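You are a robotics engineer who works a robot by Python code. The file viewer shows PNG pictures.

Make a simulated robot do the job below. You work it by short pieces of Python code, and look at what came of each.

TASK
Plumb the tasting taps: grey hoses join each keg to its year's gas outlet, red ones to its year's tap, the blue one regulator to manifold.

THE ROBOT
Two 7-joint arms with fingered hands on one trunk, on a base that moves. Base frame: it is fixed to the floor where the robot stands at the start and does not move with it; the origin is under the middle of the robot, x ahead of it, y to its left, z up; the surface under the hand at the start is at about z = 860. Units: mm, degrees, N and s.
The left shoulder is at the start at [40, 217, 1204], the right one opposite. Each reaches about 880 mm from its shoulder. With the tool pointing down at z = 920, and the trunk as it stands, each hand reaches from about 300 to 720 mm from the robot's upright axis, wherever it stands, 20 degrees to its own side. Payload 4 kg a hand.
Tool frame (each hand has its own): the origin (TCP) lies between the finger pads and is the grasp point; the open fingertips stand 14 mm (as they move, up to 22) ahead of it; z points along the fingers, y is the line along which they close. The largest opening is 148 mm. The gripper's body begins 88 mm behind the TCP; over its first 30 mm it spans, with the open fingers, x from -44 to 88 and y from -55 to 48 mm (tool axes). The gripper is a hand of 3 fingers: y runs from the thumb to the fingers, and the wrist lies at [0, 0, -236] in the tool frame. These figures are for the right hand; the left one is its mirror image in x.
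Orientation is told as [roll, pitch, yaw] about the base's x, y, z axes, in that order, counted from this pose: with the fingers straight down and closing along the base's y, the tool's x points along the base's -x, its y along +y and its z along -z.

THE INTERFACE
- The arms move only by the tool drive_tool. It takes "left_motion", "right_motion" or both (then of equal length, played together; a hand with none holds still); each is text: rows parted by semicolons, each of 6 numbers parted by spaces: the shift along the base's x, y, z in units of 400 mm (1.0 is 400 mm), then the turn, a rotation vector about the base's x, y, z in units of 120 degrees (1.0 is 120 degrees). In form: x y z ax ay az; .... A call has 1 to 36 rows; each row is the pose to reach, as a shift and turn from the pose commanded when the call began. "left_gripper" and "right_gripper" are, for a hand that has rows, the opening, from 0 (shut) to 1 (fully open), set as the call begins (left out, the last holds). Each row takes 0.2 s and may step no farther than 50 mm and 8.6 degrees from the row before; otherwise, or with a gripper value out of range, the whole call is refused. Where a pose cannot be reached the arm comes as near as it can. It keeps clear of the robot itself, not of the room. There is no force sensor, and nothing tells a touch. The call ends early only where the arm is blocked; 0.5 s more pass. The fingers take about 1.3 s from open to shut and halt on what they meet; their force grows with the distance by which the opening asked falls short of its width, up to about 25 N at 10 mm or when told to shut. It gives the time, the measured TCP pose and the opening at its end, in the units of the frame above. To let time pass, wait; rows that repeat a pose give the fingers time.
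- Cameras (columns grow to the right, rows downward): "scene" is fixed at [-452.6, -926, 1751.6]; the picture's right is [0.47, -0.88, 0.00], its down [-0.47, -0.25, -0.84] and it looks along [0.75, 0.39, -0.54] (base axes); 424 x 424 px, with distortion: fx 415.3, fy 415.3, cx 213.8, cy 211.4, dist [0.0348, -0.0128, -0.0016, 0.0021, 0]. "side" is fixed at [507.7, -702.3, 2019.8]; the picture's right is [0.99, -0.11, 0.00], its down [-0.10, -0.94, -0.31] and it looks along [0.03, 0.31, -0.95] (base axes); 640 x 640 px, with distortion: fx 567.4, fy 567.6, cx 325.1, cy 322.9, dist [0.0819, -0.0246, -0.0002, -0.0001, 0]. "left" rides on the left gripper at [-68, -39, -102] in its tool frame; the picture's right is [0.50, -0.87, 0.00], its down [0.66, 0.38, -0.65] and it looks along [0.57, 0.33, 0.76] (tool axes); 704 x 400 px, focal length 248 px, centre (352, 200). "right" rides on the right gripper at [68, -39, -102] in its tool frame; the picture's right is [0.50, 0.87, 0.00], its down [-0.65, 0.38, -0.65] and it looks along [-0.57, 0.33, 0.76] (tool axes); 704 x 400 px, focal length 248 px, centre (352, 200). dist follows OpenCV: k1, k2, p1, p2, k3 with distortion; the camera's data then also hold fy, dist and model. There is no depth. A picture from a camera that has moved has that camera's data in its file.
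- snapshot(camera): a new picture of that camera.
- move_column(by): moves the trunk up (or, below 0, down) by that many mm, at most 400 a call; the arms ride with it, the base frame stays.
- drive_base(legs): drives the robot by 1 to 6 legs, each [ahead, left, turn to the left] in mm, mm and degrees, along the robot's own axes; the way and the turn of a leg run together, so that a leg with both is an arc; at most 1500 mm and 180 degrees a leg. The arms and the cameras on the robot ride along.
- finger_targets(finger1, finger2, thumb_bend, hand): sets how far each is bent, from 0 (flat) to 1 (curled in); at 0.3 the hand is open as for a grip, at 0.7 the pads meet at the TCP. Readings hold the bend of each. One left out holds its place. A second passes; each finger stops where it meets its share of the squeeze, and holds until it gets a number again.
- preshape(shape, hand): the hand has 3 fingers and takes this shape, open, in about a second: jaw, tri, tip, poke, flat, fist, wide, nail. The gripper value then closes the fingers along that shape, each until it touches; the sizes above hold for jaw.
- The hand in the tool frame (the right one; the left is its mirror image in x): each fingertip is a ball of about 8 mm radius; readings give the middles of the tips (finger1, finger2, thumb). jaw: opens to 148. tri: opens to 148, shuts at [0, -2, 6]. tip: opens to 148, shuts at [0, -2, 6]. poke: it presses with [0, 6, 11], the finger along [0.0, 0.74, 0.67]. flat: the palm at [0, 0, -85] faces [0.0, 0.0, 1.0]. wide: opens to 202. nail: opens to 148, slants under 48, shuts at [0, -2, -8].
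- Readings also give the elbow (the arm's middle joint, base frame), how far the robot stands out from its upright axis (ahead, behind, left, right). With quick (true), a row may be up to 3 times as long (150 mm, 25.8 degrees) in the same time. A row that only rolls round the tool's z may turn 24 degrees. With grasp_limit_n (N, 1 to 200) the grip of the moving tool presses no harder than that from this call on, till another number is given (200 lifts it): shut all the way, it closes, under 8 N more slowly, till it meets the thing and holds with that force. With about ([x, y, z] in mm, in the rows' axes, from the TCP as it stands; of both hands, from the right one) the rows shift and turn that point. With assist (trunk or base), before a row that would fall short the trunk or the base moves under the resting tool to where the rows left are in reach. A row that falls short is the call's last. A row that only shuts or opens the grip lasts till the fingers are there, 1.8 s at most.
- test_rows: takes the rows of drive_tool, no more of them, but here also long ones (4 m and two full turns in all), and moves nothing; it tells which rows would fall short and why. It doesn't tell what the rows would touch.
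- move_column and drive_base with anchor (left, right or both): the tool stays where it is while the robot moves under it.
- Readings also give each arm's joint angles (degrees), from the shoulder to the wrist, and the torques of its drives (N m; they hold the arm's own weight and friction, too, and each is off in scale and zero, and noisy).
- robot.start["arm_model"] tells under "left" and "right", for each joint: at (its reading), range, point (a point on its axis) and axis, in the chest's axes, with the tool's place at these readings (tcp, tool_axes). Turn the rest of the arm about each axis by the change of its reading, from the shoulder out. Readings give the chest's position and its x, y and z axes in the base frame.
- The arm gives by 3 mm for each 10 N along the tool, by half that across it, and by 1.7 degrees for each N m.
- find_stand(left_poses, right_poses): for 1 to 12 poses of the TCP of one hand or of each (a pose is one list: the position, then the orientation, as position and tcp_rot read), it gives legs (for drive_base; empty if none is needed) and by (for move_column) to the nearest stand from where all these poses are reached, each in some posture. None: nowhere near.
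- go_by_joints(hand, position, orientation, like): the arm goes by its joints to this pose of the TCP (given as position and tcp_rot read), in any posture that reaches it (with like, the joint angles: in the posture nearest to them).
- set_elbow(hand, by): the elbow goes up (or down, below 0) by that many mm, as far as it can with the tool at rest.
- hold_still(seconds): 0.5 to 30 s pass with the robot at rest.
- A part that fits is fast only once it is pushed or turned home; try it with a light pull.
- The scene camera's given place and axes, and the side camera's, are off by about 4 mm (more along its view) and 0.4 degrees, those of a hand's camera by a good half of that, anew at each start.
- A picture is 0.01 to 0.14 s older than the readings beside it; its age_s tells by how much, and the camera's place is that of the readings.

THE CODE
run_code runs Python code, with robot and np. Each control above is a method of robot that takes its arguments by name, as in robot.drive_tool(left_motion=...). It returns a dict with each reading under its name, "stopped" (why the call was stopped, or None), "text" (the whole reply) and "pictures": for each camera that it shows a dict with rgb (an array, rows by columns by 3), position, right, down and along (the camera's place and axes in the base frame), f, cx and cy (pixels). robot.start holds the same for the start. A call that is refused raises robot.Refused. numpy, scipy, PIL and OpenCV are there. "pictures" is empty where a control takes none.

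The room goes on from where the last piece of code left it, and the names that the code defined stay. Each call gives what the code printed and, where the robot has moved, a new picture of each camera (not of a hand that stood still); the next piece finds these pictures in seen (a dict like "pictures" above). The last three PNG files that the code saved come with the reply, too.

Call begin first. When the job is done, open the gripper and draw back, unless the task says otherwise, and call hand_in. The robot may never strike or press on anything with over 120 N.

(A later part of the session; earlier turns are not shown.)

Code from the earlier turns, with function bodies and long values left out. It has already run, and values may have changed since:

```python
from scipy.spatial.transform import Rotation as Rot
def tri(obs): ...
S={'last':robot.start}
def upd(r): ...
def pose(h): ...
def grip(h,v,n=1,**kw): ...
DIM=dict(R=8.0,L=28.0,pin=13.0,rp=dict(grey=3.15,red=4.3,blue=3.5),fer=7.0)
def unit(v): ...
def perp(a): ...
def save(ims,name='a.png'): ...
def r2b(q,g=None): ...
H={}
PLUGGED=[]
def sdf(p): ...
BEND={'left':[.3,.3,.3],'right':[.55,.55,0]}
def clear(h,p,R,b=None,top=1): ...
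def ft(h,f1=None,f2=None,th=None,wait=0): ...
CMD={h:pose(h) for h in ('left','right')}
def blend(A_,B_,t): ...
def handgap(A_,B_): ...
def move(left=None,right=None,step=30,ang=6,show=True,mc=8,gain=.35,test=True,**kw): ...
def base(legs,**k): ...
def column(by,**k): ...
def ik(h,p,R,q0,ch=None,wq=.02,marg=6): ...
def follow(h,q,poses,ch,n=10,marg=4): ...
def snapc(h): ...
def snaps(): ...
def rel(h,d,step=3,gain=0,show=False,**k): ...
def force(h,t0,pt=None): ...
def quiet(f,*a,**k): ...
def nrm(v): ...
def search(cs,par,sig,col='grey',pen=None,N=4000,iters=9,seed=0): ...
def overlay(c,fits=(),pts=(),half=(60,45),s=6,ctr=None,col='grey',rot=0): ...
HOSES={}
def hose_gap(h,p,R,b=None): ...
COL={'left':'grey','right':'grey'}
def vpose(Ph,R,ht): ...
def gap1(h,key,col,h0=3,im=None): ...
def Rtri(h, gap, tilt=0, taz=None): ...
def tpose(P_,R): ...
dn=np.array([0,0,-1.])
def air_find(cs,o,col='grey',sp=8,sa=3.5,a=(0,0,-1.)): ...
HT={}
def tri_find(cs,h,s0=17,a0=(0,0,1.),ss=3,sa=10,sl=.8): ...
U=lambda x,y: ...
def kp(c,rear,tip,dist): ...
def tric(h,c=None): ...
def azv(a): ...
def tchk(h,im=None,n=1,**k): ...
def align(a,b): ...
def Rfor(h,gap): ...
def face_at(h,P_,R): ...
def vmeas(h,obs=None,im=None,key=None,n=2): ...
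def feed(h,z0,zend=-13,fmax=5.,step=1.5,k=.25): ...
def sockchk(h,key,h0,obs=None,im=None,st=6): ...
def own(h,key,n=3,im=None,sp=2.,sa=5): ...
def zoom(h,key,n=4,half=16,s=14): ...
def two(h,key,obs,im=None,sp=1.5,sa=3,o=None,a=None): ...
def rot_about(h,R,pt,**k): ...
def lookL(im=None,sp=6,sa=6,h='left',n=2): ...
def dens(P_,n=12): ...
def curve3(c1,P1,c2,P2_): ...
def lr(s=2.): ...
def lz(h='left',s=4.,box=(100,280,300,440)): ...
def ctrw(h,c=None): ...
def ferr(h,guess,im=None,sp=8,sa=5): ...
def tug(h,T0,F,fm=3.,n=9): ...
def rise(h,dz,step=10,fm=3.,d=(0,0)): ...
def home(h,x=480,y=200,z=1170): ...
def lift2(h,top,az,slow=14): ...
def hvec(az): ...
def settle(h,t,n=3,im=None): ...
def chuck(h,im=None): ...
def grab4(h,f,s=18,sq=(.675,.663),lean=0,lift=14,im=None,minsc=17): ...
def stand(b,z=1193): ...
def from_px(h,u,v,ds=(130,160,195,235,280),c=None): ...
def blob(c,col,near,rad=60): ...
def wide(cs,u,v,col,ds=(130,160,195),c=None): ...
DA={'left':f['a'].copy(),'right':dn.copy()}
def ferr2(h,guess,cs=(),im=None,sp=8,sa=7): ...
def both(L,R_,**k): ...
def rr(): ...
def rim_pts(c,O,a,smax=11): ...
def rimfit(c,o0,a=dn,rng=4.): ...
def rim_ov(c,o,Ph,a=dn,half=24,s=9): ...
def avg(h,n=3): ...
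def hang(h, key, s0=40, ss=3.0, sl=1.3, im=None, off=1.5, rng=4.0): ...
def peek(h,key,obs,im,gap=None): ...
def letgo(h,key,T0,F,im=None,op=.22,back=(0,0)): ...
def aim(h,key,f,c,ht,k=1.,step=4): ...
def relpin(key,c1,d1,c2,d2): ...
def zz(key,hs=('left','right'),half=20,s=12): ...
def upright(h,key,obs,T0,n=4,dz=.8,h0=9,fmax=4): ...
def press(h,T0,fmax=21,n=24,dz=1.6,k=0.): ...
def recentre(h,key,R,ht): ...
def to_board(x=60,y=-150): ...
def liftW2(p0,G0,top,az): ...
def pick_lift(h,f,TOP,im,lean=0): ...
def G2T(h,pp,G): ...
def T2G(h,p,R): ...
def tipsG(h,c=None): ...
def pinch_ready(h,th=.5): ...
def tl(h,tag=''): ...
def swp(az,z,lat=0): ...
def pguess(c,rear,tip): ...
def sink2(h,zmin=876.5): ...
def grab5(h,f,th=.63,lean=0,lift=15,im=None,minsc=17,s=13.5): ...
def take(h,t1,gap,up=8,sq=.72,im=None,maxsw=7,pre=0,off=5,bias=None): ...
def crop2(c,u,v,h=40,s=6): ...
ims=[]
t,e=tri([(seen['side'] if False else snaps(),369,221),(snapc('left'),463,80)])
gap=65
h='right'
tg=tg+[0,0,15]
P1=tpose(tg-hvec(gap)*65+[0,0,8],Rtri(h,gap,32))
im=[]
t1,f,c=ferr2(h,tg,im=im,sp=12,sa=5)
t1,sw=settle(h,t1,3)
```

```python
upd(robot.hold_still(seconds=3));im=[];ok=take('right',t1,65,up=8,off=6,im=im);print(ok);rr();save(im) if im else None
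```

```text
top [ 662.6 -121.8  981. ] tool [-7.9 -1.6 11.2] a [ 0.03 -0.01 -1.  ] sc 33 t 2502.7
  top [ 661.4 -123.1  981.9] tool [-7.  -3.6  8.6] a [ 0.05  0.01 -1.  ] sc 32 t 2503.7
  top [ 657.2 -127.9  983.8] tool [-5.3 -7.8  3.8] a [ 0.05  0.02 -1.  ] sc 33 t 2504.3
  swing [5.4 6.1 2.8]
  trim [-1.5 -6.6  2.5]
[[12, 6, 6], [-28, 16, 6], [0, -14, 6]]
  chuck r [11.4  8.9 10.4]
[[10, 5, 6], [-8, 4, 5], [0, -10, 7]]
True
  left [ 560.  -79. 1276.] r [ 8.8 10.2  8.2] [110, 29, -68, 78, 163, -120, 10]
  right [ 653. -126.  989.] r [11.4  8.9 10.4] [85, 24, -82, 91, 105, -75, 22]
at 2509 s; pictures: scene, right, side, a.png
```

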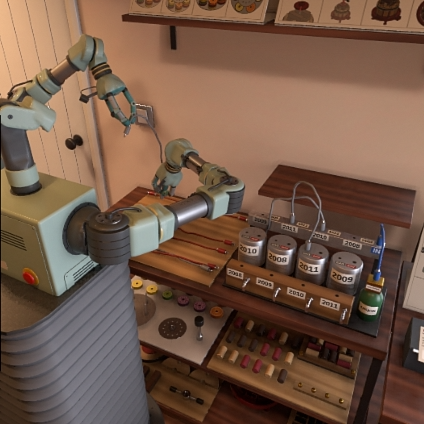

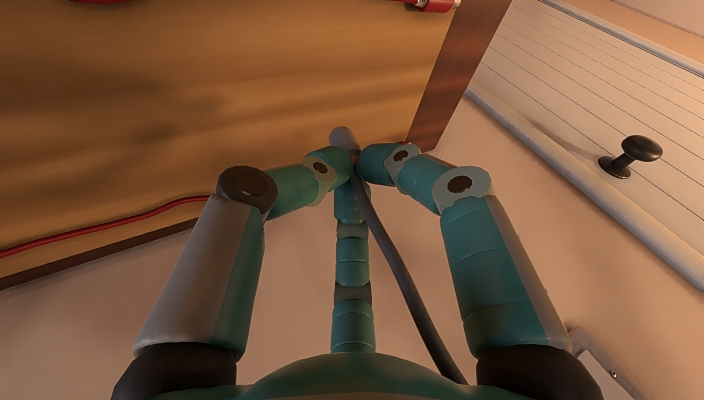

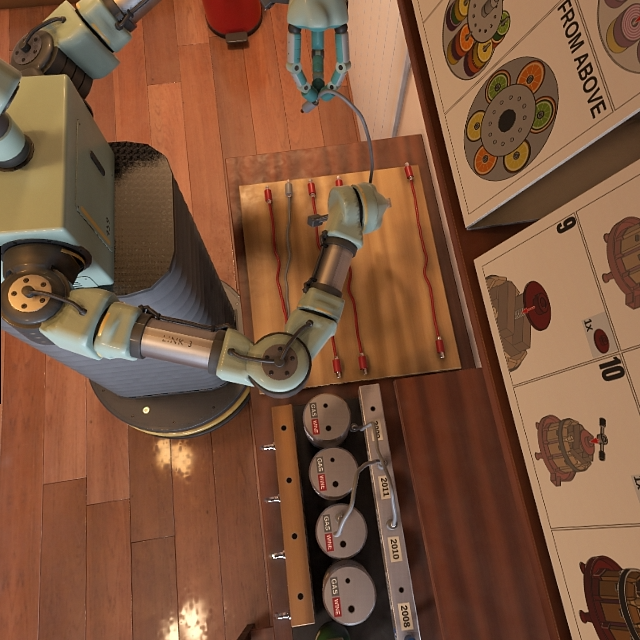

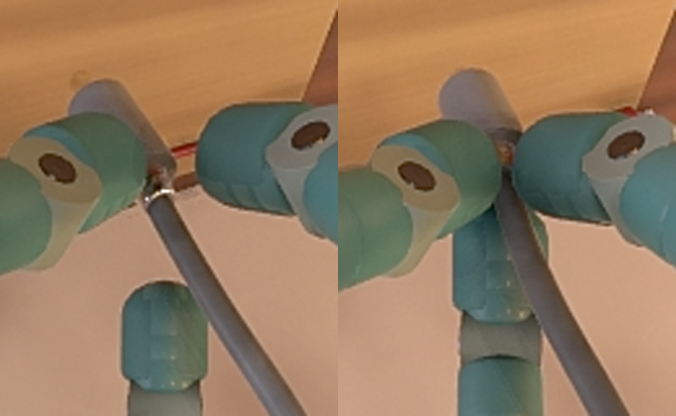

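```python
PG,PM=r2b(H['G2']),r2b(H['M4']);print(PG,PM,list(sdf(np.zeros((1,3))).keys()))
for bx,by in ((45,-720),(30,-700),(60,-740)):
    ch=stand((bx,by),1265)
    for h,P_,g,q0 in (('left',PG,-67,S['last']['left_joint angles']),('right',PM,117,S['last']['right_joint angles'])):
        ps=[tpose(np.r_[P_[:2],1290],Rtri(h,g,20)),vpose(P_,Rtri(h,g,0),120),vpose(P_,Rtri(h,g,0),33)]
        q,e=ik(h,*ps[0],q0,ch);q2,e2=follow(h,q,ps[1:],ch)
        print(bx,by,h,np.round(q),round(e,1),np.round(q2),round(e2,1),[clear(h,*p)[:2] for p in ps],[round(hose_gap(h,*p)) for p in ps])
print({k:(v.min(0).round(),v.max(0).round()) for k,v in HOSES.items()})
```

```text
[ 525.2  -617.05 1008.03] [ 613.15 -824.48 1033.4 ] ['table', 'shelf', 'upper', 'wall', 'poster', 'bar', 'man', 'plate', 'post', 'keg', 'spout', 'bottle', 'plugG1', 'plugM3', 'plugG3', 'plugM2', 'plugM5', 'plugREG']
45 -720 left [ 114.   34.  -79.   95.  150. -113.   37.] 0.0 [  93.   28.  -91.  101.  128. -109.   42.] 0.0 [(80.7, 'upper'), (77.9, 'plugM2'), (24.3, 'plugM2')] [103, -8, -13]
45 -720 right [ 104.   19.  -65.   56.  158. -142.  -14.] 26.5 [  82.   19.  -68.   77.  130. -137.  -10.] 0.0 [(-36.2, 'upper'), (59.8, 'shelf'), (9.0, 'shelf')] [162, 61, 25]
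30 -700 left [ 113.   31.  -79.   91.  149. -112.   36.] 0.0 [  93.   24.  -92.   96.  128. -109.   40.] 0.0 [(80.7, 'upper'), (77.9, 'plugM2'), (24.3, 'plugM2')] [103, -8, -13]
30 -700 right [ 104.   17.  -63.   48.  158. -148.  -16.] 26.7 [  80.   19.  -63.   73.  129. -142.  -12.] 0.0 [(-36.2, 'upper'), (59.8, 'shelf'), (9.0, 'shelf')] [162, 61, 25]
60 -740 left [ 115.   38.  -78.   99.  152. -113.   38.] 0.0 [  93.   31.  -91.  106.  128. -110.   43.] 0.0 [(80.7, 'upper'), (77.9, 'plugM2'), (24.3, 'plugM2')] [103, -8, -13]
60 -740 right [ 104.   19.  -66.   61.  158. -138.  -11.] 25.5 [  83.   18.  -71.   80.  131. -134.   -8.] 0.0 [(-36.2, 'upper'), (59.8, 'shelf'), (9.0, 'shelf')] [162, 61, 25]
{'A': (array([ 522., -730., 1042.]), array([ 610., -522., 1182.])), 'B': (array([ 528., -714., 1042.]), array([ 607., -634., 1195.])), 'blue': (array([ 499., -912., 1034.]), array([ 616., -893., 1135.]))}
at 2509 s; pictures: none, as the robot has not moved
```

```python
ch=stand((45,-725),1265)
for z in (1260,1285):
  for g,ti,taz in ((100,15,230),(100,20,250),(90,20,240),(110,10,230)):
    h='right';P_=PM+[-20,0,0]
    ps=[tpose(np.r_[P_[:2],z],Rtri(h,g,ti,taz)),vpose(PM,Rtri(h,117,0),120),vpose(PM,Rtri(h,117,0),33)]
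    q,e=ik(h,*ps[0],S['last']['right_joint angles'],ch);q2,e2=follow(h,q,ps[1:],ch)
    print(z,g,ti,taz,np.round(q),round(e,1),np.round(q2),round(e2,1),[clear(h,*p)[:2] for p in ps])
```

```text
1260 100 15 230 [ 111.   27.  -83.   82.  144. -115.   -3.] 0.0 [  92.   20.  -85.   76.  130. -118.  -21.] 0.0 [(40.9, 'upper'), (59.8, 'shelf'), (9.0, 'shelf')]
1260 100 20 250 [ 108.   30.  -78.   80.  146. -114.   -6.] 0.0 [  91.   20.  -84.   76.  130. -119.  -21.] 0.0 [(34.7, 'upper'), (59.8, 'shelf'), (9.0, 'shelf')]
1260 90 20 240 [ 110.   30.  -81.   84.  142. -110.    3.] 0.0 [  91.   20.  -84.   76.  130. -119.  -21.] 0.0 [(45.7, 'upper'), (59.8, 'shelf'), (9.0, 'shelf')]
1260 110 10 230 [ 112.   24.  -84.   77.  148. -122.  -11.] 0.0 [  92.   20.  -85.   76.  130. -118.  -21.] 0.0 [(26.5, 'upper'), (59.8, 'shelf'), (9.0, 'shelf')]
1285 100 15 230 [ 114.   26.  -83.   78.  147. -118.   -3.] 0.0 [  91.   20.  -85.   76.  130. -118.  -21.] 0.0 [(31.9, 'upper'), (59.8, 'shelf'), (9.0, 'shelf')]
1285 100 20 250 [ 110.   28.  -78.   77.  149. -117.   -6.] 0.0 [  91.   20.  -83.   76.  130. -120.  -20.] 0.0 [(23.1, 'upper'), (59.8, 'shelf'), (9.0, 'shelf')]
1285 90 20 240 [ 112.   29.  -81.   81.  146. -113.    4.] 0.0 [  91.   20.  -84.   76.  130. -119.  -20.] 0.0 [(35.5, 'upper'), (59.8, 'shelf'), (9.0, 'shelf')]
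1285 110 10 230 [ 115.   23.  -84.   73.  152. -125.  -11.] 0.0 [  91.   20.  -85.   76.  130. -118.  -21.] 0.0 [(17.2, 'upper'), (59.8, 'shelf'), (9.0, 'shelf')]
at 2509 s; pictures: none, as the robot has not moved
```

```python
both(tpose([549,-37,1215],Rtri('left',-70,20)),tpose([617,-245,1215],Rtri('right',90,20,240)));rr()
column(70);rr()
```

```text
left [ 550.  -37. 1215.] r [8.5 9.  9.7] [114, 36, -78, 97, 151, -112, 34]
  right [ 617. -245. 1215.] r [11.4  8.9 10.4] [113, 30, -81, 84, 145, -112, 5]
chest [75.2, -145.4, 1267.2] None
  left [ 550.  -36. 1286.] r [8.5 9.  9.7] [113, 36, -78, 97, 151, -112, 34]
  right [ 618. -245. 1285.] r [11.4  8.9 10.4] [114, 30, -82, 84, 145, -111, 5]
at 2516 s; pictures: scene, right, left, side
```

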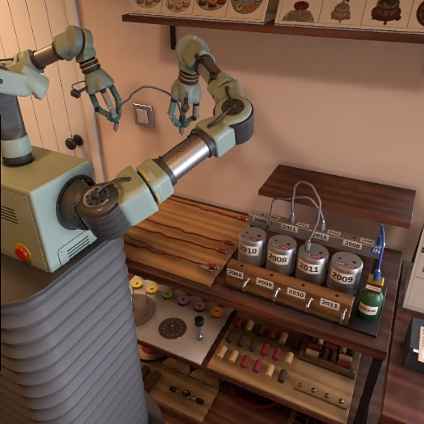

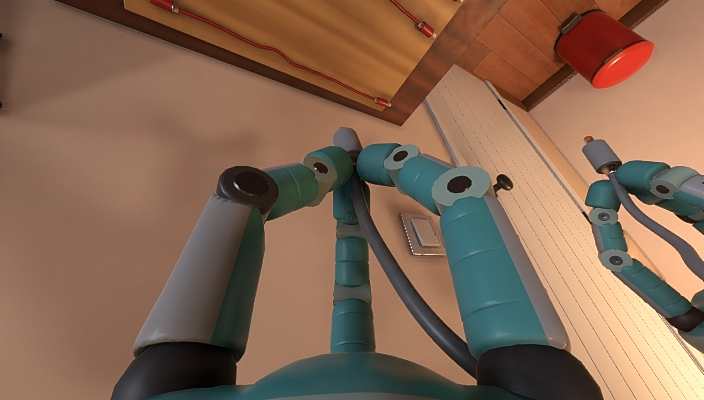

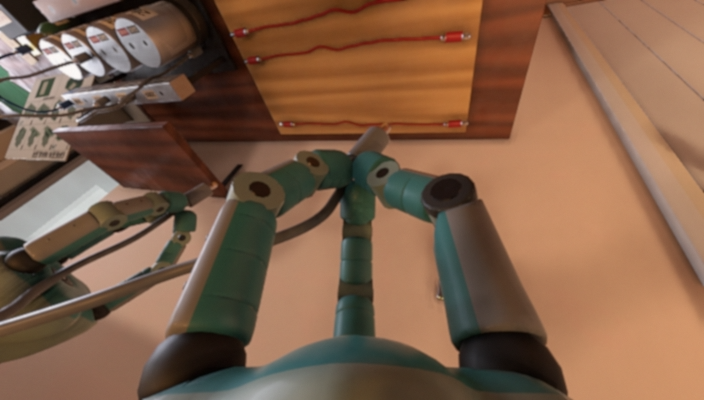

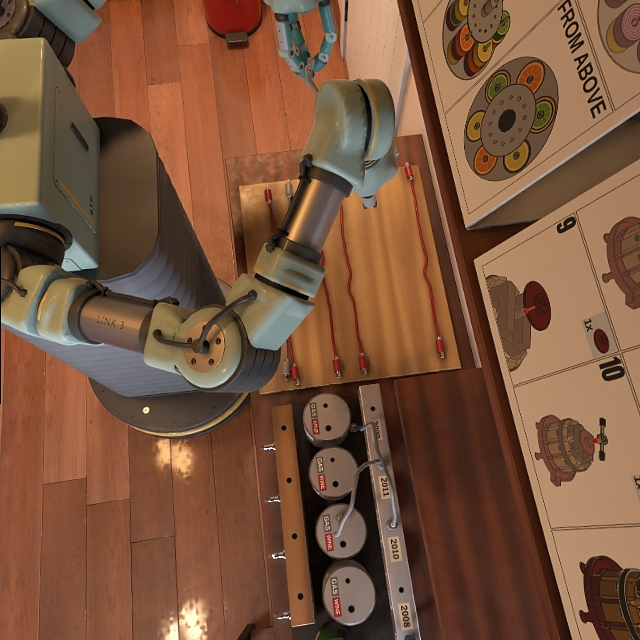

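```python
def to_rig(x,y):
    b=S['last']['robot x, y, heading'];base([[-120-b[0],0,0]]);b=S['last']['robot x, y, heading'];base([[0,y-b[1],-b[2]]]);rr()
    b=S['last']['robot x, y, heading'];base([[x-b[0],y-b[1],-b[2]]]);rr()
    print([ (h,clear(h,*CMD[h])) for h in ('left','right')])
to_rig(40,-725)
```

```text
base [-121.7, -146.1, 0.4] None
base [-120.0, -720.1, -0.7] None
  left [ 359. -619. 1286.] r [8.5 9.  9.7] [114, 36, -78, 97, 151, -113, 34]
  right [ 423. -829. 1285.] r [11.4  8.9 10.4] [114, 30, -82, 84, 146, -111, 5]
base [33.8, -726.0, -0.2] None
  left [ 520. -623. 1284.] r [8.5 9.  9.7] [114, 36, -78, 97, 151, -113, 34]
  right [ 586. -830. 1284.] r [11.4  8.9 10.4] [114, 30, -82, 83, 146, -111, 5]
[('left', (82.3, 'upper', 'wrist')), ('right', (43.5, 'upper', 'wrist'))]
at 2524 s; pictures: scene, right, left, side
```

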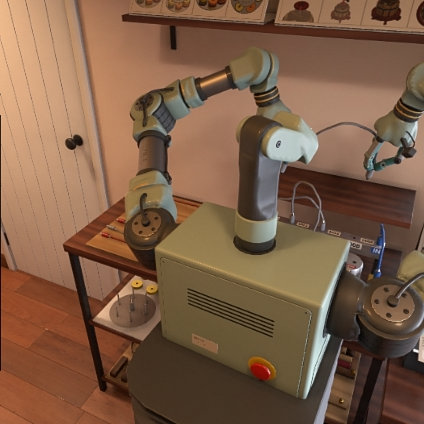

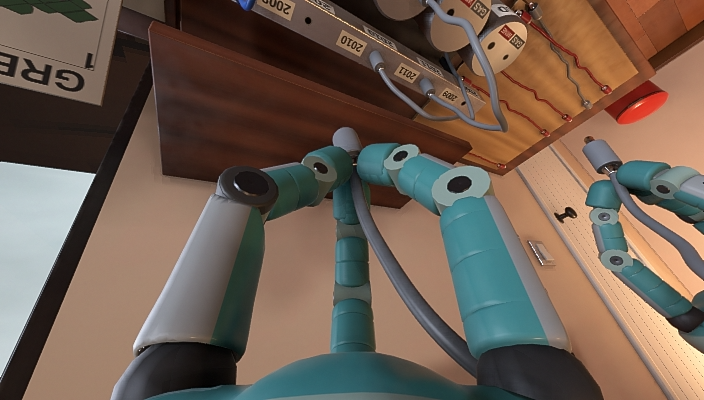

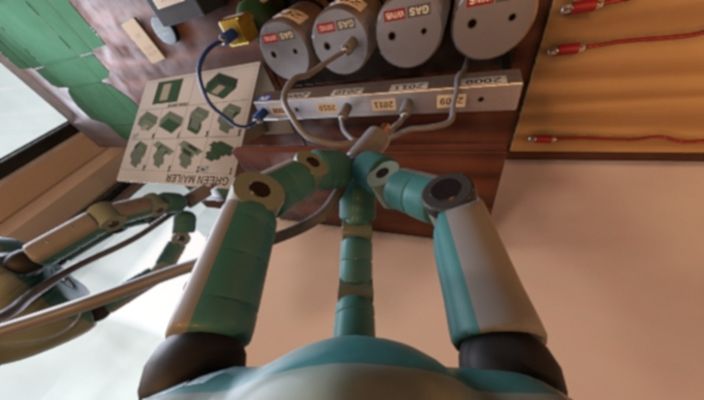

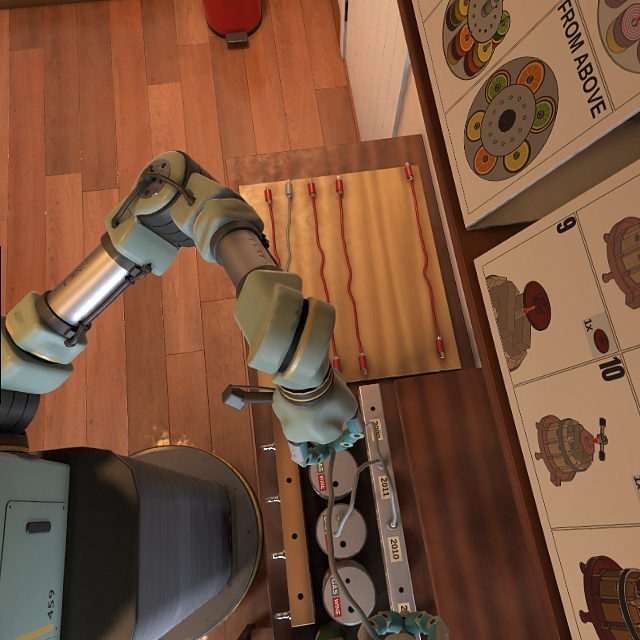

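```python
both(tpose([505,-640,1245],Rtri('left',-65,15)),vpose(PM+[-6,0,0],Rtri('right',117,0),130),step=10);rr()
move(right=vpose(PM,Rtri('right',117,0),72),step=8,show=False);upd(robot.hold_still(seconds=1))
im=[];c,o,e=hang('right','M4',s0=40,im=im,rng=7);im.append(overlay(c,pts=[PM],half=(70,70),s=3.5));save(im)
```

```text
OFF left [-3.74  0.39  3.3 ] 0.3
  left [ 501. -640. 1248.] r [8.5 9.  9.7] [114, 34, -83, 103, 147, -109, 44]
  right [ 604. -825. 1164.] r [11.4  8.9 10.4] [103, 19, -87, 73, 144, -125, -17]
   M4 tip [ 2.2 -7.6 16.8] s 42.7 lat [ 4.8 -4.9] sc 0.40 holes 7 [-0.3  0.3  0.9]
Traceback (most recent call last):
  File "code318", line 3, in <module>
    im=[];c,o,e=hang('right','M4',s0=40,im=im,rng=7);im.append(overlay(c,pts=[PM],half=(70,70),s=3.5));save(im)
                                                               ~~~~~~~^^^^^^^^^^^^^^^^^^^^^^^^^^^^^^^
  File "code42", line 64, in overlay
    im=cv2.warpAffine(c['rgb'],Mx,(2*half[0]*s,2*half[1]*s),flags=cv2.INTER_CUBIC);im=(255*(im/255.)**.75).astype(np.uint8)
cv2.error: OpenCV(4.12.0) :-1: error: (-5:Bad argument) in function 'warpAffine'
> Overload resolution failed:
>  - Can't parse 'dsize'. Sequence item with index 0 has a wrong type
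>  - Can't parse 'dsize'. Sequence item with index 0 has a wrong type
at 2531 s; pictures: scene, right, left, side
```

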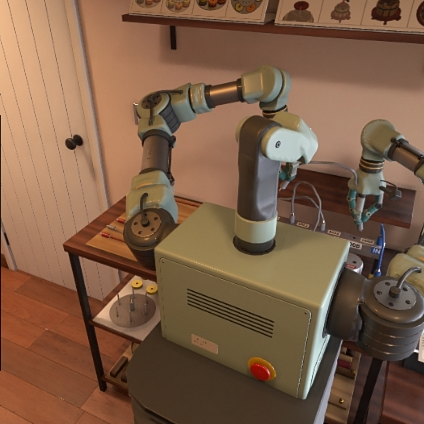

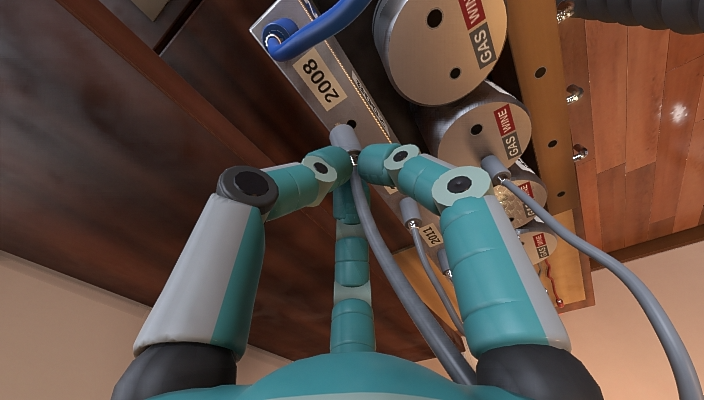

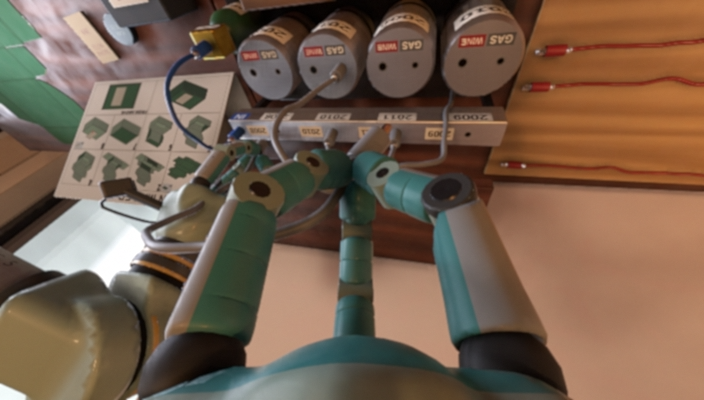

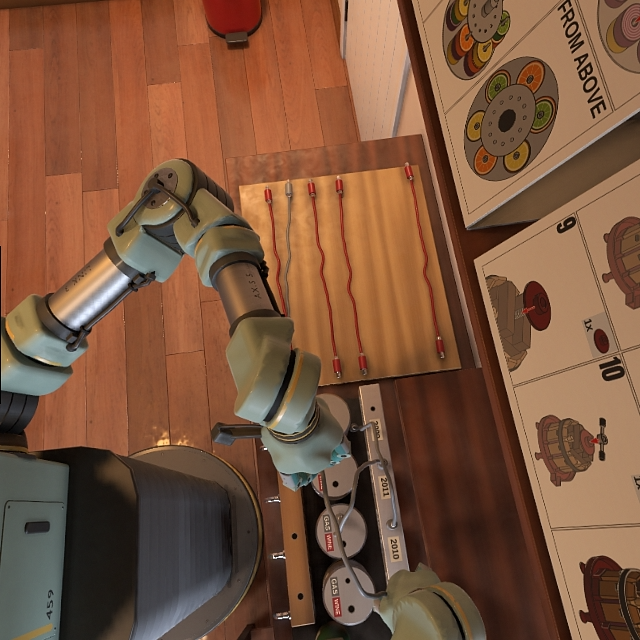

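```python
im.append(overlay(c,pts=[PM],half=(40,40),s=7)); save(im)
```

```text
at 2531 s; pictures: a.png
```

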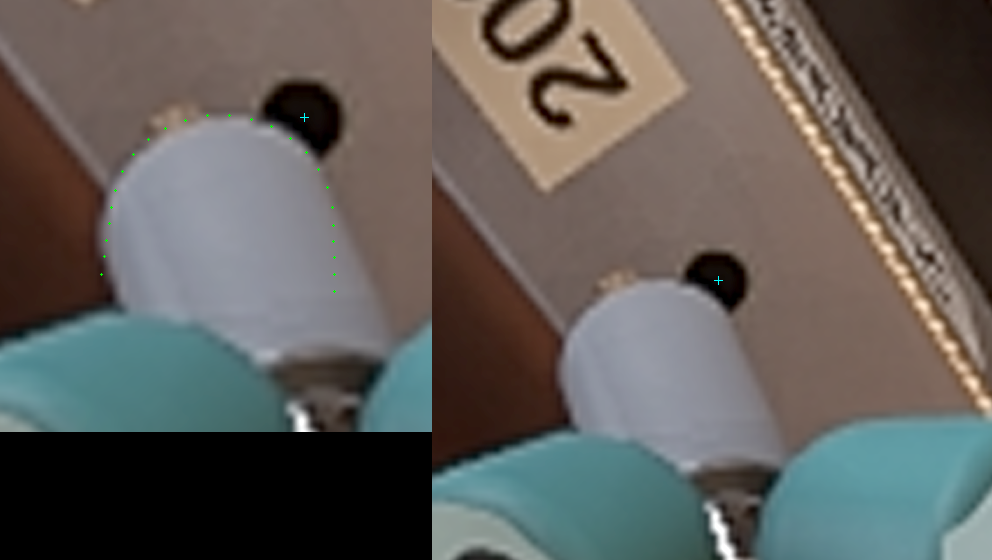

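```python
def lean_fit(h,cs,s0=40,ss=4,sl=1.2,a0=None,sa=12):
    c=cs[0];m=c['tp']+c['tR']@tric(h,c);a0=dn if a0 is None else unit(a0);u,v=perp(a0)
    def par(X):
        A=nrm(a0+np.radians(X[:,0:1])*u+np.radians(X[:,1:2])*v);return m+X[:,2:3]*u+X[:,3:4]*v+A*(s0+X[:,4:5]),A
    def pen(O,A):
        d=O-m;s=(d*A).sum(1);lat=d-A*s[:,None];return .3*(lat**2).sum(1)/sl**2+.1*((s-s0)/ss)**2
    f=search(cs,par,[sa,sa,sl,sl,ss],COL[h],pen=pen,N=6000);d=f['o']-m;f['s']=d@f['a'];f['lat']=d-f['a']*f['s'];return f
def lean(h,key,im=None,obs=None,**k):
    Ph=r2b(H[key]);cs=[avg(h)]+([avg(obs)] if obs else []);f=lean_fit(h,cs,**k);rp=DIM['rp'][COL[h]];e=f['o']+f['a']*(DIM['pin']-rp)-Ph-[0,0,rp];c=cs[0]
    HT[h].update(ot=c['tR'].T@(f['o']-c['tp']),at=c['tR'].T@f['a'],s=f['s'])
    print('  ',key,'tip',e.round(1),'a',f['a'].round(2),'s %.1f'%f['s'],'lat',f['lat'].round(1),'sc %.1f'%f['sc'],'holes',[x.get('nh') for x in cs])
    if im is not None:
        for x in cs: im.append(overlay(x,[f],pts=[Ph],half=(28,32),s=7,col=COL[h]))
    return c,f,e
im=[]
for s0 in (36,40,44): c,f,e=lean('right','M4',im,s0=s0)
save(im)
```

```text
   M4 tip [18.9 -2.9 24.9] a [ 0.43 -0.03 -0.9 ] s 39.8 lat [ 0.8 -0.1  0.4] sc 19.9 holes [7]
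   M4 tip [19.2 -2.3 24.1] a [ 0.43 -0.02 -0.9 ] s 40.7 lat [0.6 0.1 0.3] sc 20.1 holes [7]
   M4 tip [20.  -0.6 21.2] a [ 0.43  0.01 -0.9 ] s 43.6 lat [0.3 0.1 0.1] sc 20.0 holes [7]
at 2540 s; pictures: a.png
```

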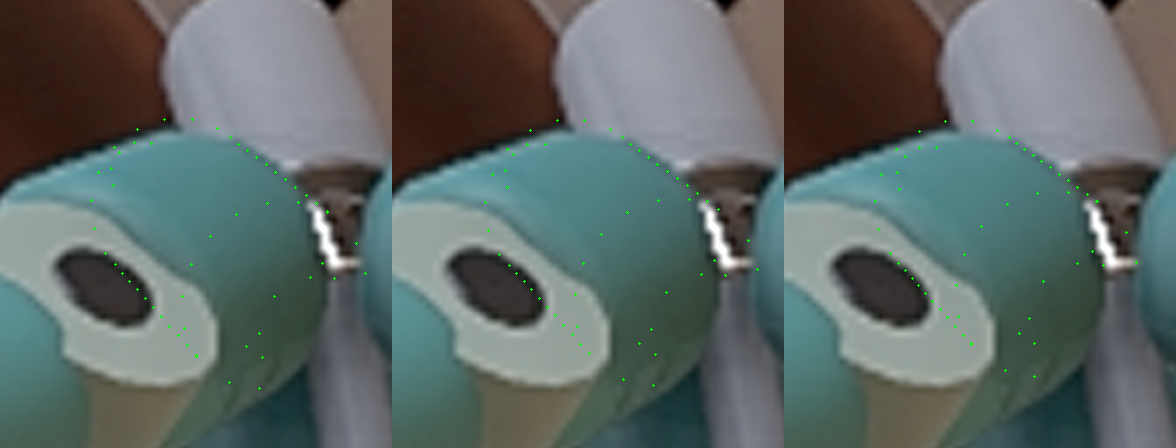

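```python
def lean(h,key,im=None,obs=None,s0=40,a0=None,rng=7,**k):
    Ph=r2b(H[key]);cs=[avg(h)]+([avg(obs)] if obs else []);c=cs[0];m=c['tp']+c['tR']@tric(h,c);a=dn if a0 is None else a0
    for it in range(3):
        o,sc=rimfit(c,m+a*s0,a=a,rng=rng if it==0 else 2);d=unit(o-c['position']);w=c['position']-m;b=w@d;t=-b+np.sqrt(max(0,b*b-w@w+s0**2));o=c['position']+d*t;a=unit(o-m)
    f=lean_fit(h,cs,s0=s0,a0=a,sa=1.8,**k);rp=DIM['rp'][COL[h]];e=f['o']+f['a']*(DIM['pin']-rp)-Ph-[0,0,rp];e0=o+a*(DIM['pin']-rp)-Ph-[0,0,rp]
    HT[h].update(ot=c['tR'].T@(f['o']-c['tp']),at=c['tR'].T@f['a'],s=f['s'])
    print('  ',key,'rim-tip',e0.round(1),'tip',e.round(1),'a',f['a'].round(2),'s %.1f'%f['s'],'lat',f['lat'].round(1),'sc %.1f'%f['sc'],'holes',[x.get('nh') for x in cs])
    if im is not None:
        for x in cs: im.append(overlay(x,[f],pts=[Ph],half=(28,32),s=7,col=COL[h]))
    return c,f,e
im=[]
for s0 in (36,40,44): c,f,e=lean('right','M4',im,s0=s0)
save(im)
```

```text
M4 rim-tip [  1.1 -13.8  25.4] tip [  1.8 -12.6  22.5] a [ 0.11 -0.24 -0.96] s 38.6 lat [-0.4  0.2 -0.1] sc 19.3 holes [7]
   M4 rim-tip [  2.4 -11.8  20.9] tip [  2.6 -11.2  20.5] a [ 0.11 -0.19 -0.98] s 40.3 lat [ 0.5 -0.2  0.1] sc 20.3 holes [7]
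   M4 rim-tip [ 3.9 -9.7 16.6] tip [  3.4 -10.4  18.6] a [ 0.12 -0.17 -0.98] s 42.1 lat [0.1 0.  0. ] sc 19.9 holes [7]
at 2548 s; pictures: a.png
```

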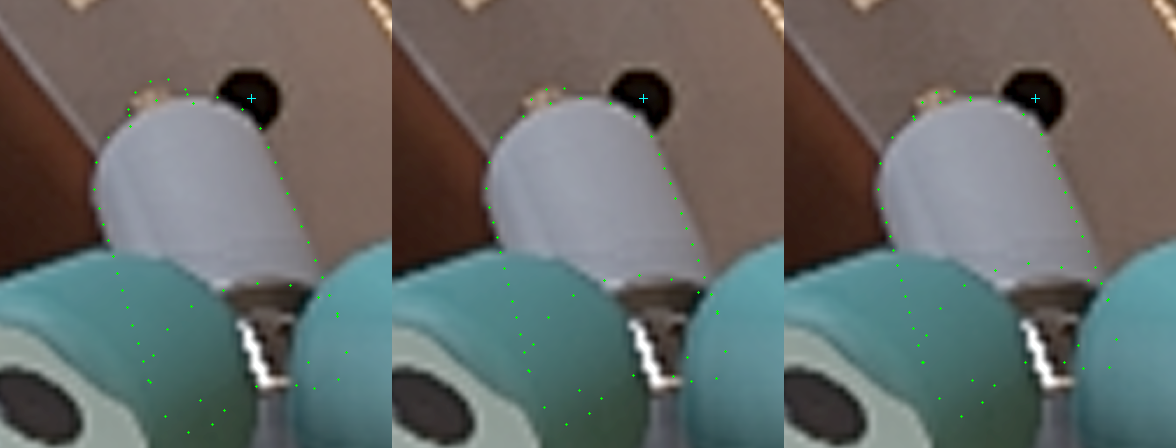

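```python
quiet(rel,'right',[-3,11.5,-14],step=3);upd(robot.hold_still(seconds=.5));im=[];a0=f['a']
for s0 in (39.5,): c,f,e=lean('right','M4',im,s0=s0,a0=a0,rng=3)
im.append(zoom('right','M4',half=20,s=12));save(im);print(clear('right',*CMD['right']))
```

```text
M4 rim-tip [-1.1 -0.2  7.3] tip [-0.9 -0.2  6.5] a [ 0.1  -0.22 -0.97] s 40.3 lat [0.5 0.1 0. ] sc 20.5 holes [5]
(20.3, 'shelf', 'f2_1')
at 2550 s; pictures: scene, right, side, a.png
```

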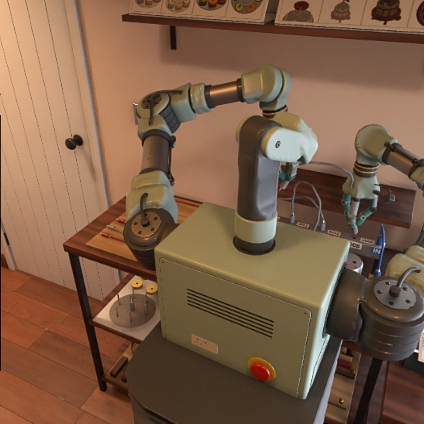

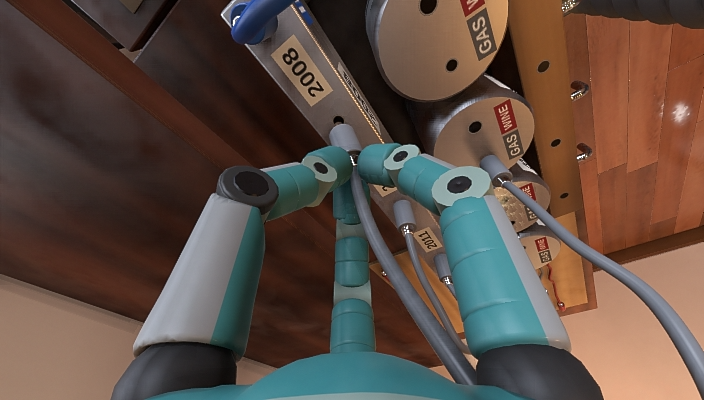

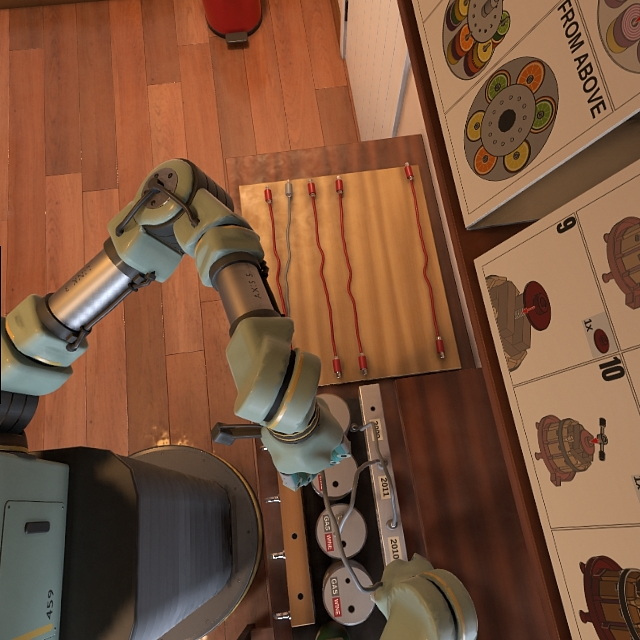

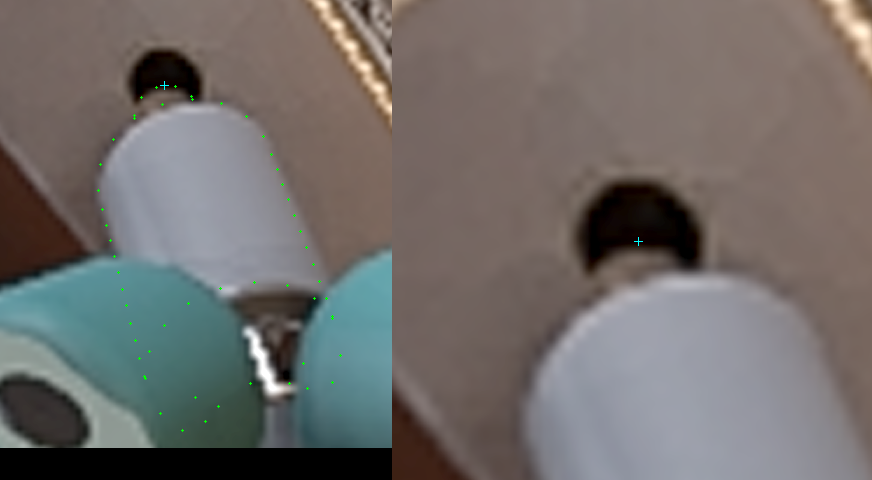

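```python
quiet(rel,'right',[.4,0,0]);z,F,T0=feed('right',6.8,zend=-5,fmax=3,k=0)
im=[];c,f,e=lean('right','M4',im,s0=40,a0=f['a'],rng=3);im.append(zoom('right','M4',half=20,s=12));save(im)
```

```text
[(5.3, [0.4, 0.2, -0.5]), (3.8, [-0.2, -0.2, 0.5]), (2.3, [0.8, 0.6, -1.0]), (0.8, [-0.3, -0.2, 0.6]), (-0.7, [-0.5, -0.5, 0.6]), (-2.2, [-0.3, -0.1, 0.7]), (-3.7, [-0.4, -0.3, 1.0]), (-5.0, [0.2, 0.3, 1.5])]
   M4 rim-tip [ 0.   1.3 -5.5] tip [-0.4  0.9 -5.7] a [ 0.12 -0.19 -0.98] s 40.3 lat [ 0.4 -0.1  0.1] sc 19.5 holes [5]
at 2555 s; pictures: scene, right, side, a.png
```

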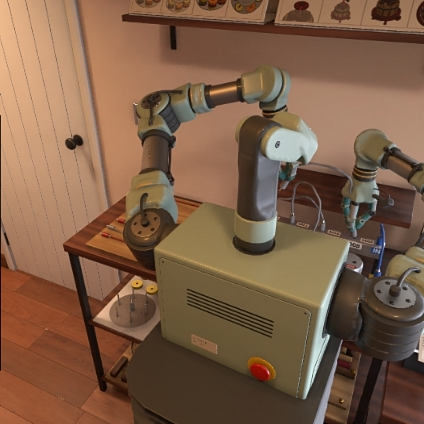

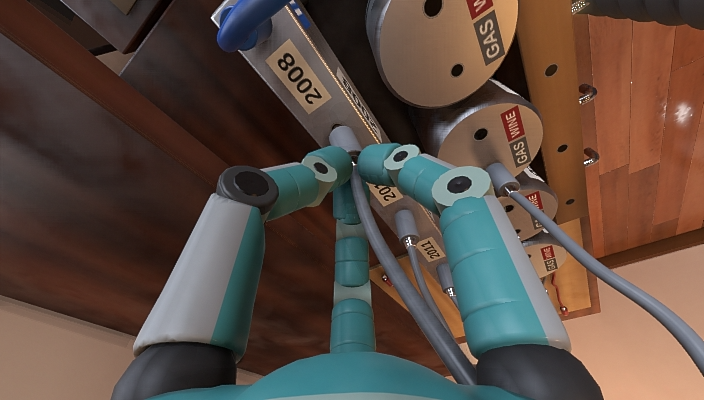

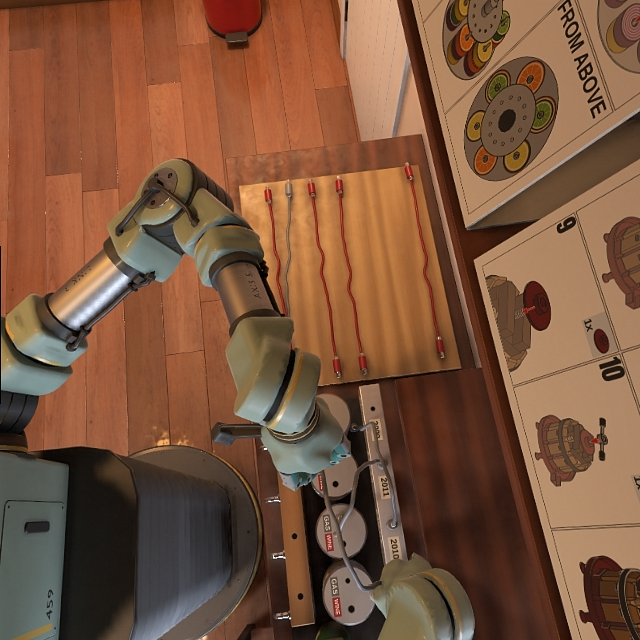

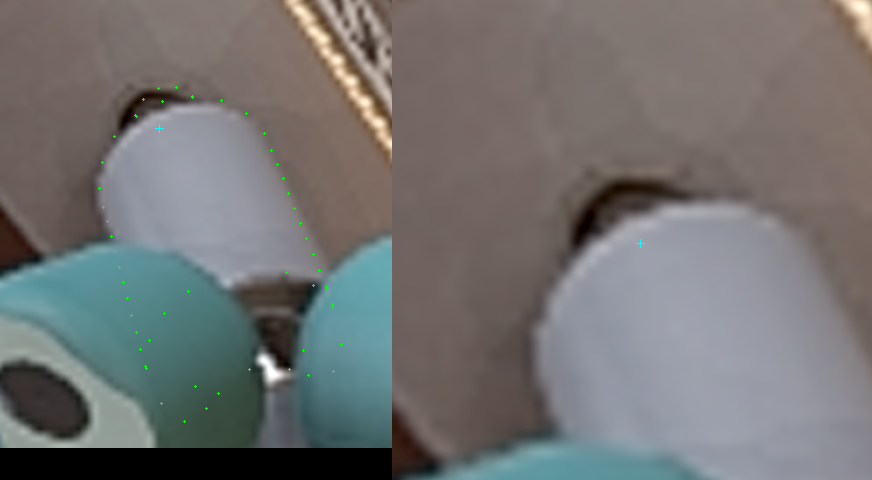

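```python
def over(h,key,T0,n=4,dz=.5,fmax=4):
    Ph=r2b(H[key]);c=avg(h,2);d=(Ph-ctrw(h,c))*[1,1,0];print('  over',d.round(1),'ht %.1f'%(ctrw(h,c)[2]-Ph[2]));log=[]
    for i in range(n):
        quiet(rel,h,d/n+[0,0,-dz],step=3);F=force(h,T0);log.append(F.round(1).tolist())
        if F[2]>fmax: dz=0
    print('  ',log)
over('right','M4',T0)
im=[];peek('right','M4',None,im);c,f=gap1('right','M4','grey',6,im);save(im)
```

```text
over [  5.6 -11.2  -0. ] ht 46.1
   [[-0.2, 0.8, 2.9], [-0.4, 0.5, 3.4], [-0.2, 0.6, 2.0], [-0.3, 0.5, 3.3]]
  ctr [-0.5  0.5 45.5] [[10, 5, 6], [-8, 3, 5], [-1, -9, 5]]
   M4 gap 5.7 x [-0.08  0.5  -0.3  -9.14  5.91] sc 16.6 holes 6 [-0.48  0.36 -0.79]
at 2558 s; pictures: scene, right, side, a.png
```

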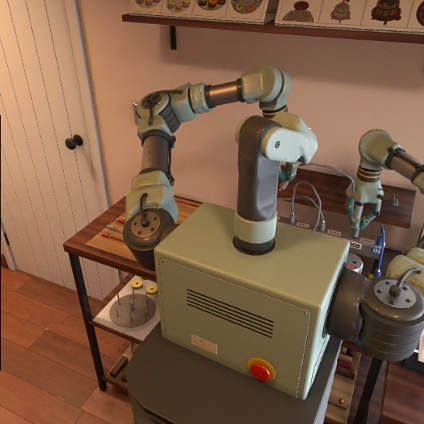

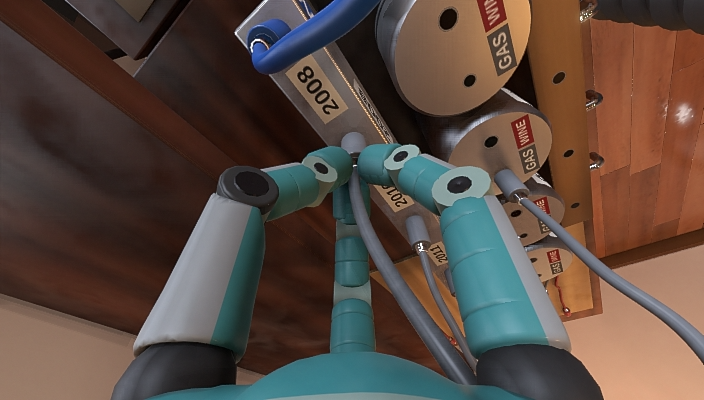

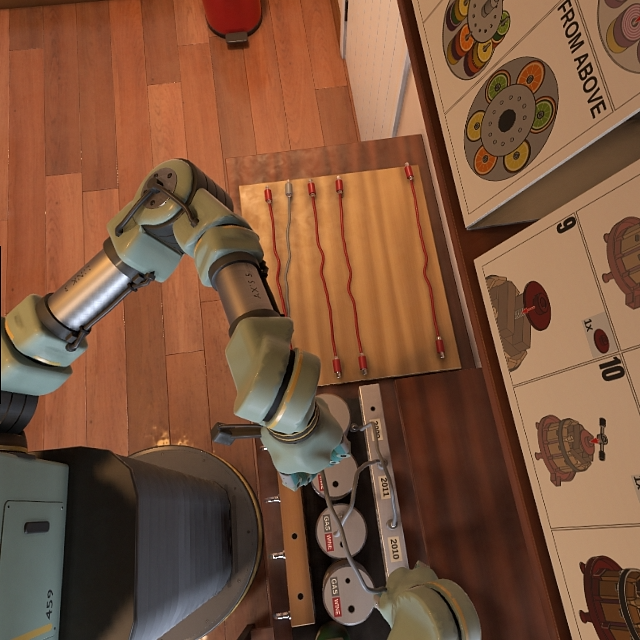

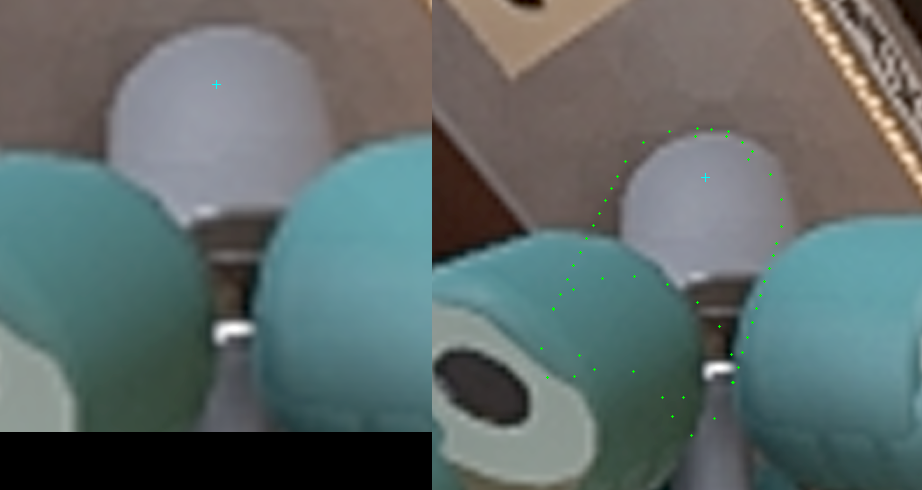

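```python
ft('right',.70,.70,.695);F=press('right',T0);im=[];peek('right','M4',None,im);save(im)
```

```text
press [5.0, 3.8, 6.2, 7.6, 8.6, 10.3, 11.7, 13.2, 11.7, 13.2, 15.5, 14.8, 23.4] lat [-1.5  0.5]
  ctr [-0.5  0.7 35.2] [[6, 5, 8], [-10, 5, 7], [0, -11, 8]]
at 2568 s; pictures: scene, right, side, a.png
```

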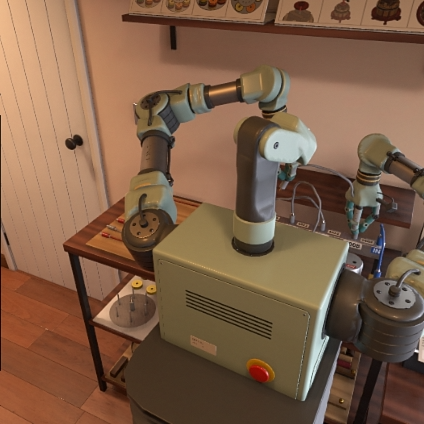

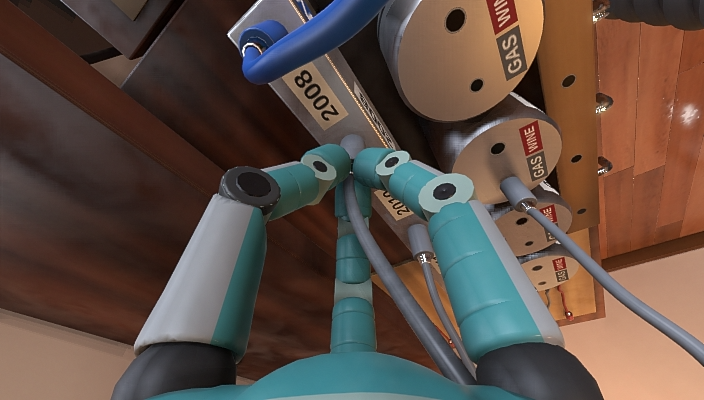

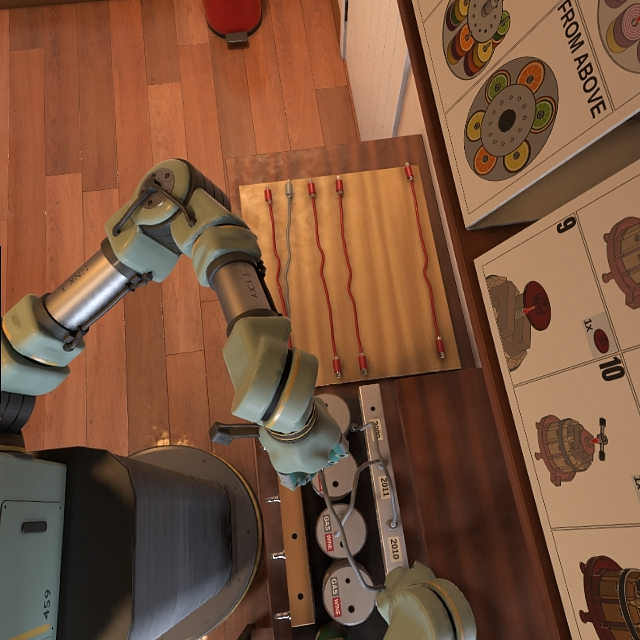

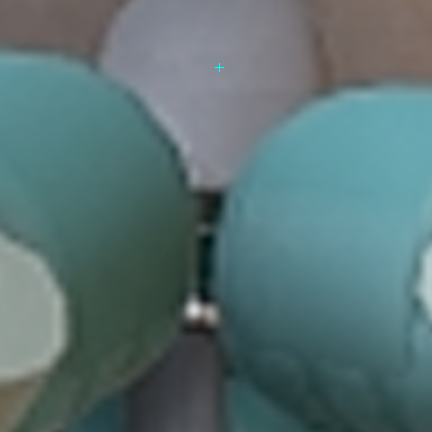

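```python
print([clear('right',*pose('right'),b=[b]*3) for b in (.68,.62,.56)])
im=[];c,f=letgo('right','M4',T0,F,im);save(im)
```

```text
[(11.1, 'shelf', 'f2_1'), (6.6, 'shelf', 'f2_1'), (2.1, 'shelf', 'f2_1')]
  pull [7.1, 2.9, 1.8, 0.4, -5.7]
   M4 gap -1.0 x [ 0.41 -0.13 -1.   -1.77 -0.39] sc 28.8 holes 6 [ 0.49 -0.2  -0.41]
at 2576 s; pictures: scene, right, side, a.png
```

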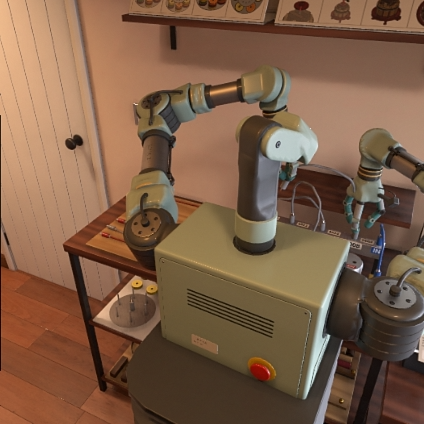

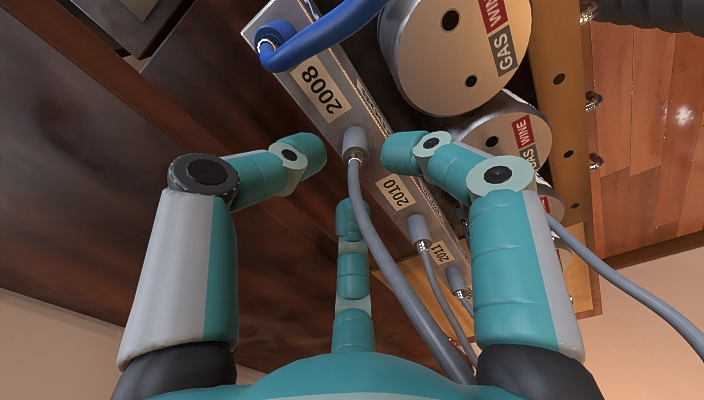

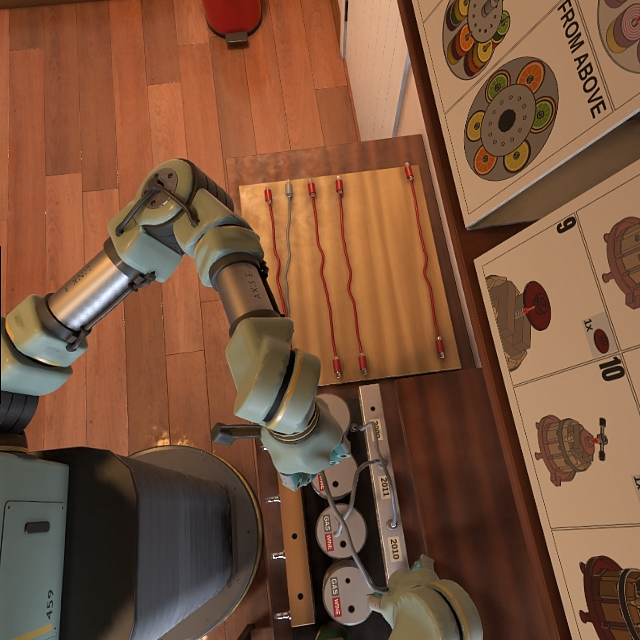

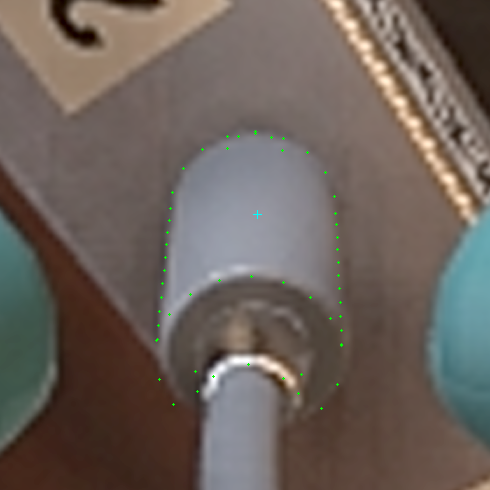

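```python
PLUGGED.append('M4')
quiet(rel,'right',[0,0,36],step=8);grip('right',.38);BEND['right']=[.55]*3
move(right=(CMD['right'][0]+hvec(-75)*40+[0,0,60],None),step=10,show=False,mc=3)
move(right=(CMD['right'][0]+[-50,-30,40],None),step=12,show=False,mc=3);rr()
```

```text
left [ 500. -639. 1247.] r [9.3 9.  8.1] [114, 34, -83, 103, 147, -109, 44]
  right [ 574. -896. 1216.] r [35.5 36.8 35.9] [111, 29, -90, 81, 153, -129, -17]
at 2582 s; pictures: scene, right, side
```

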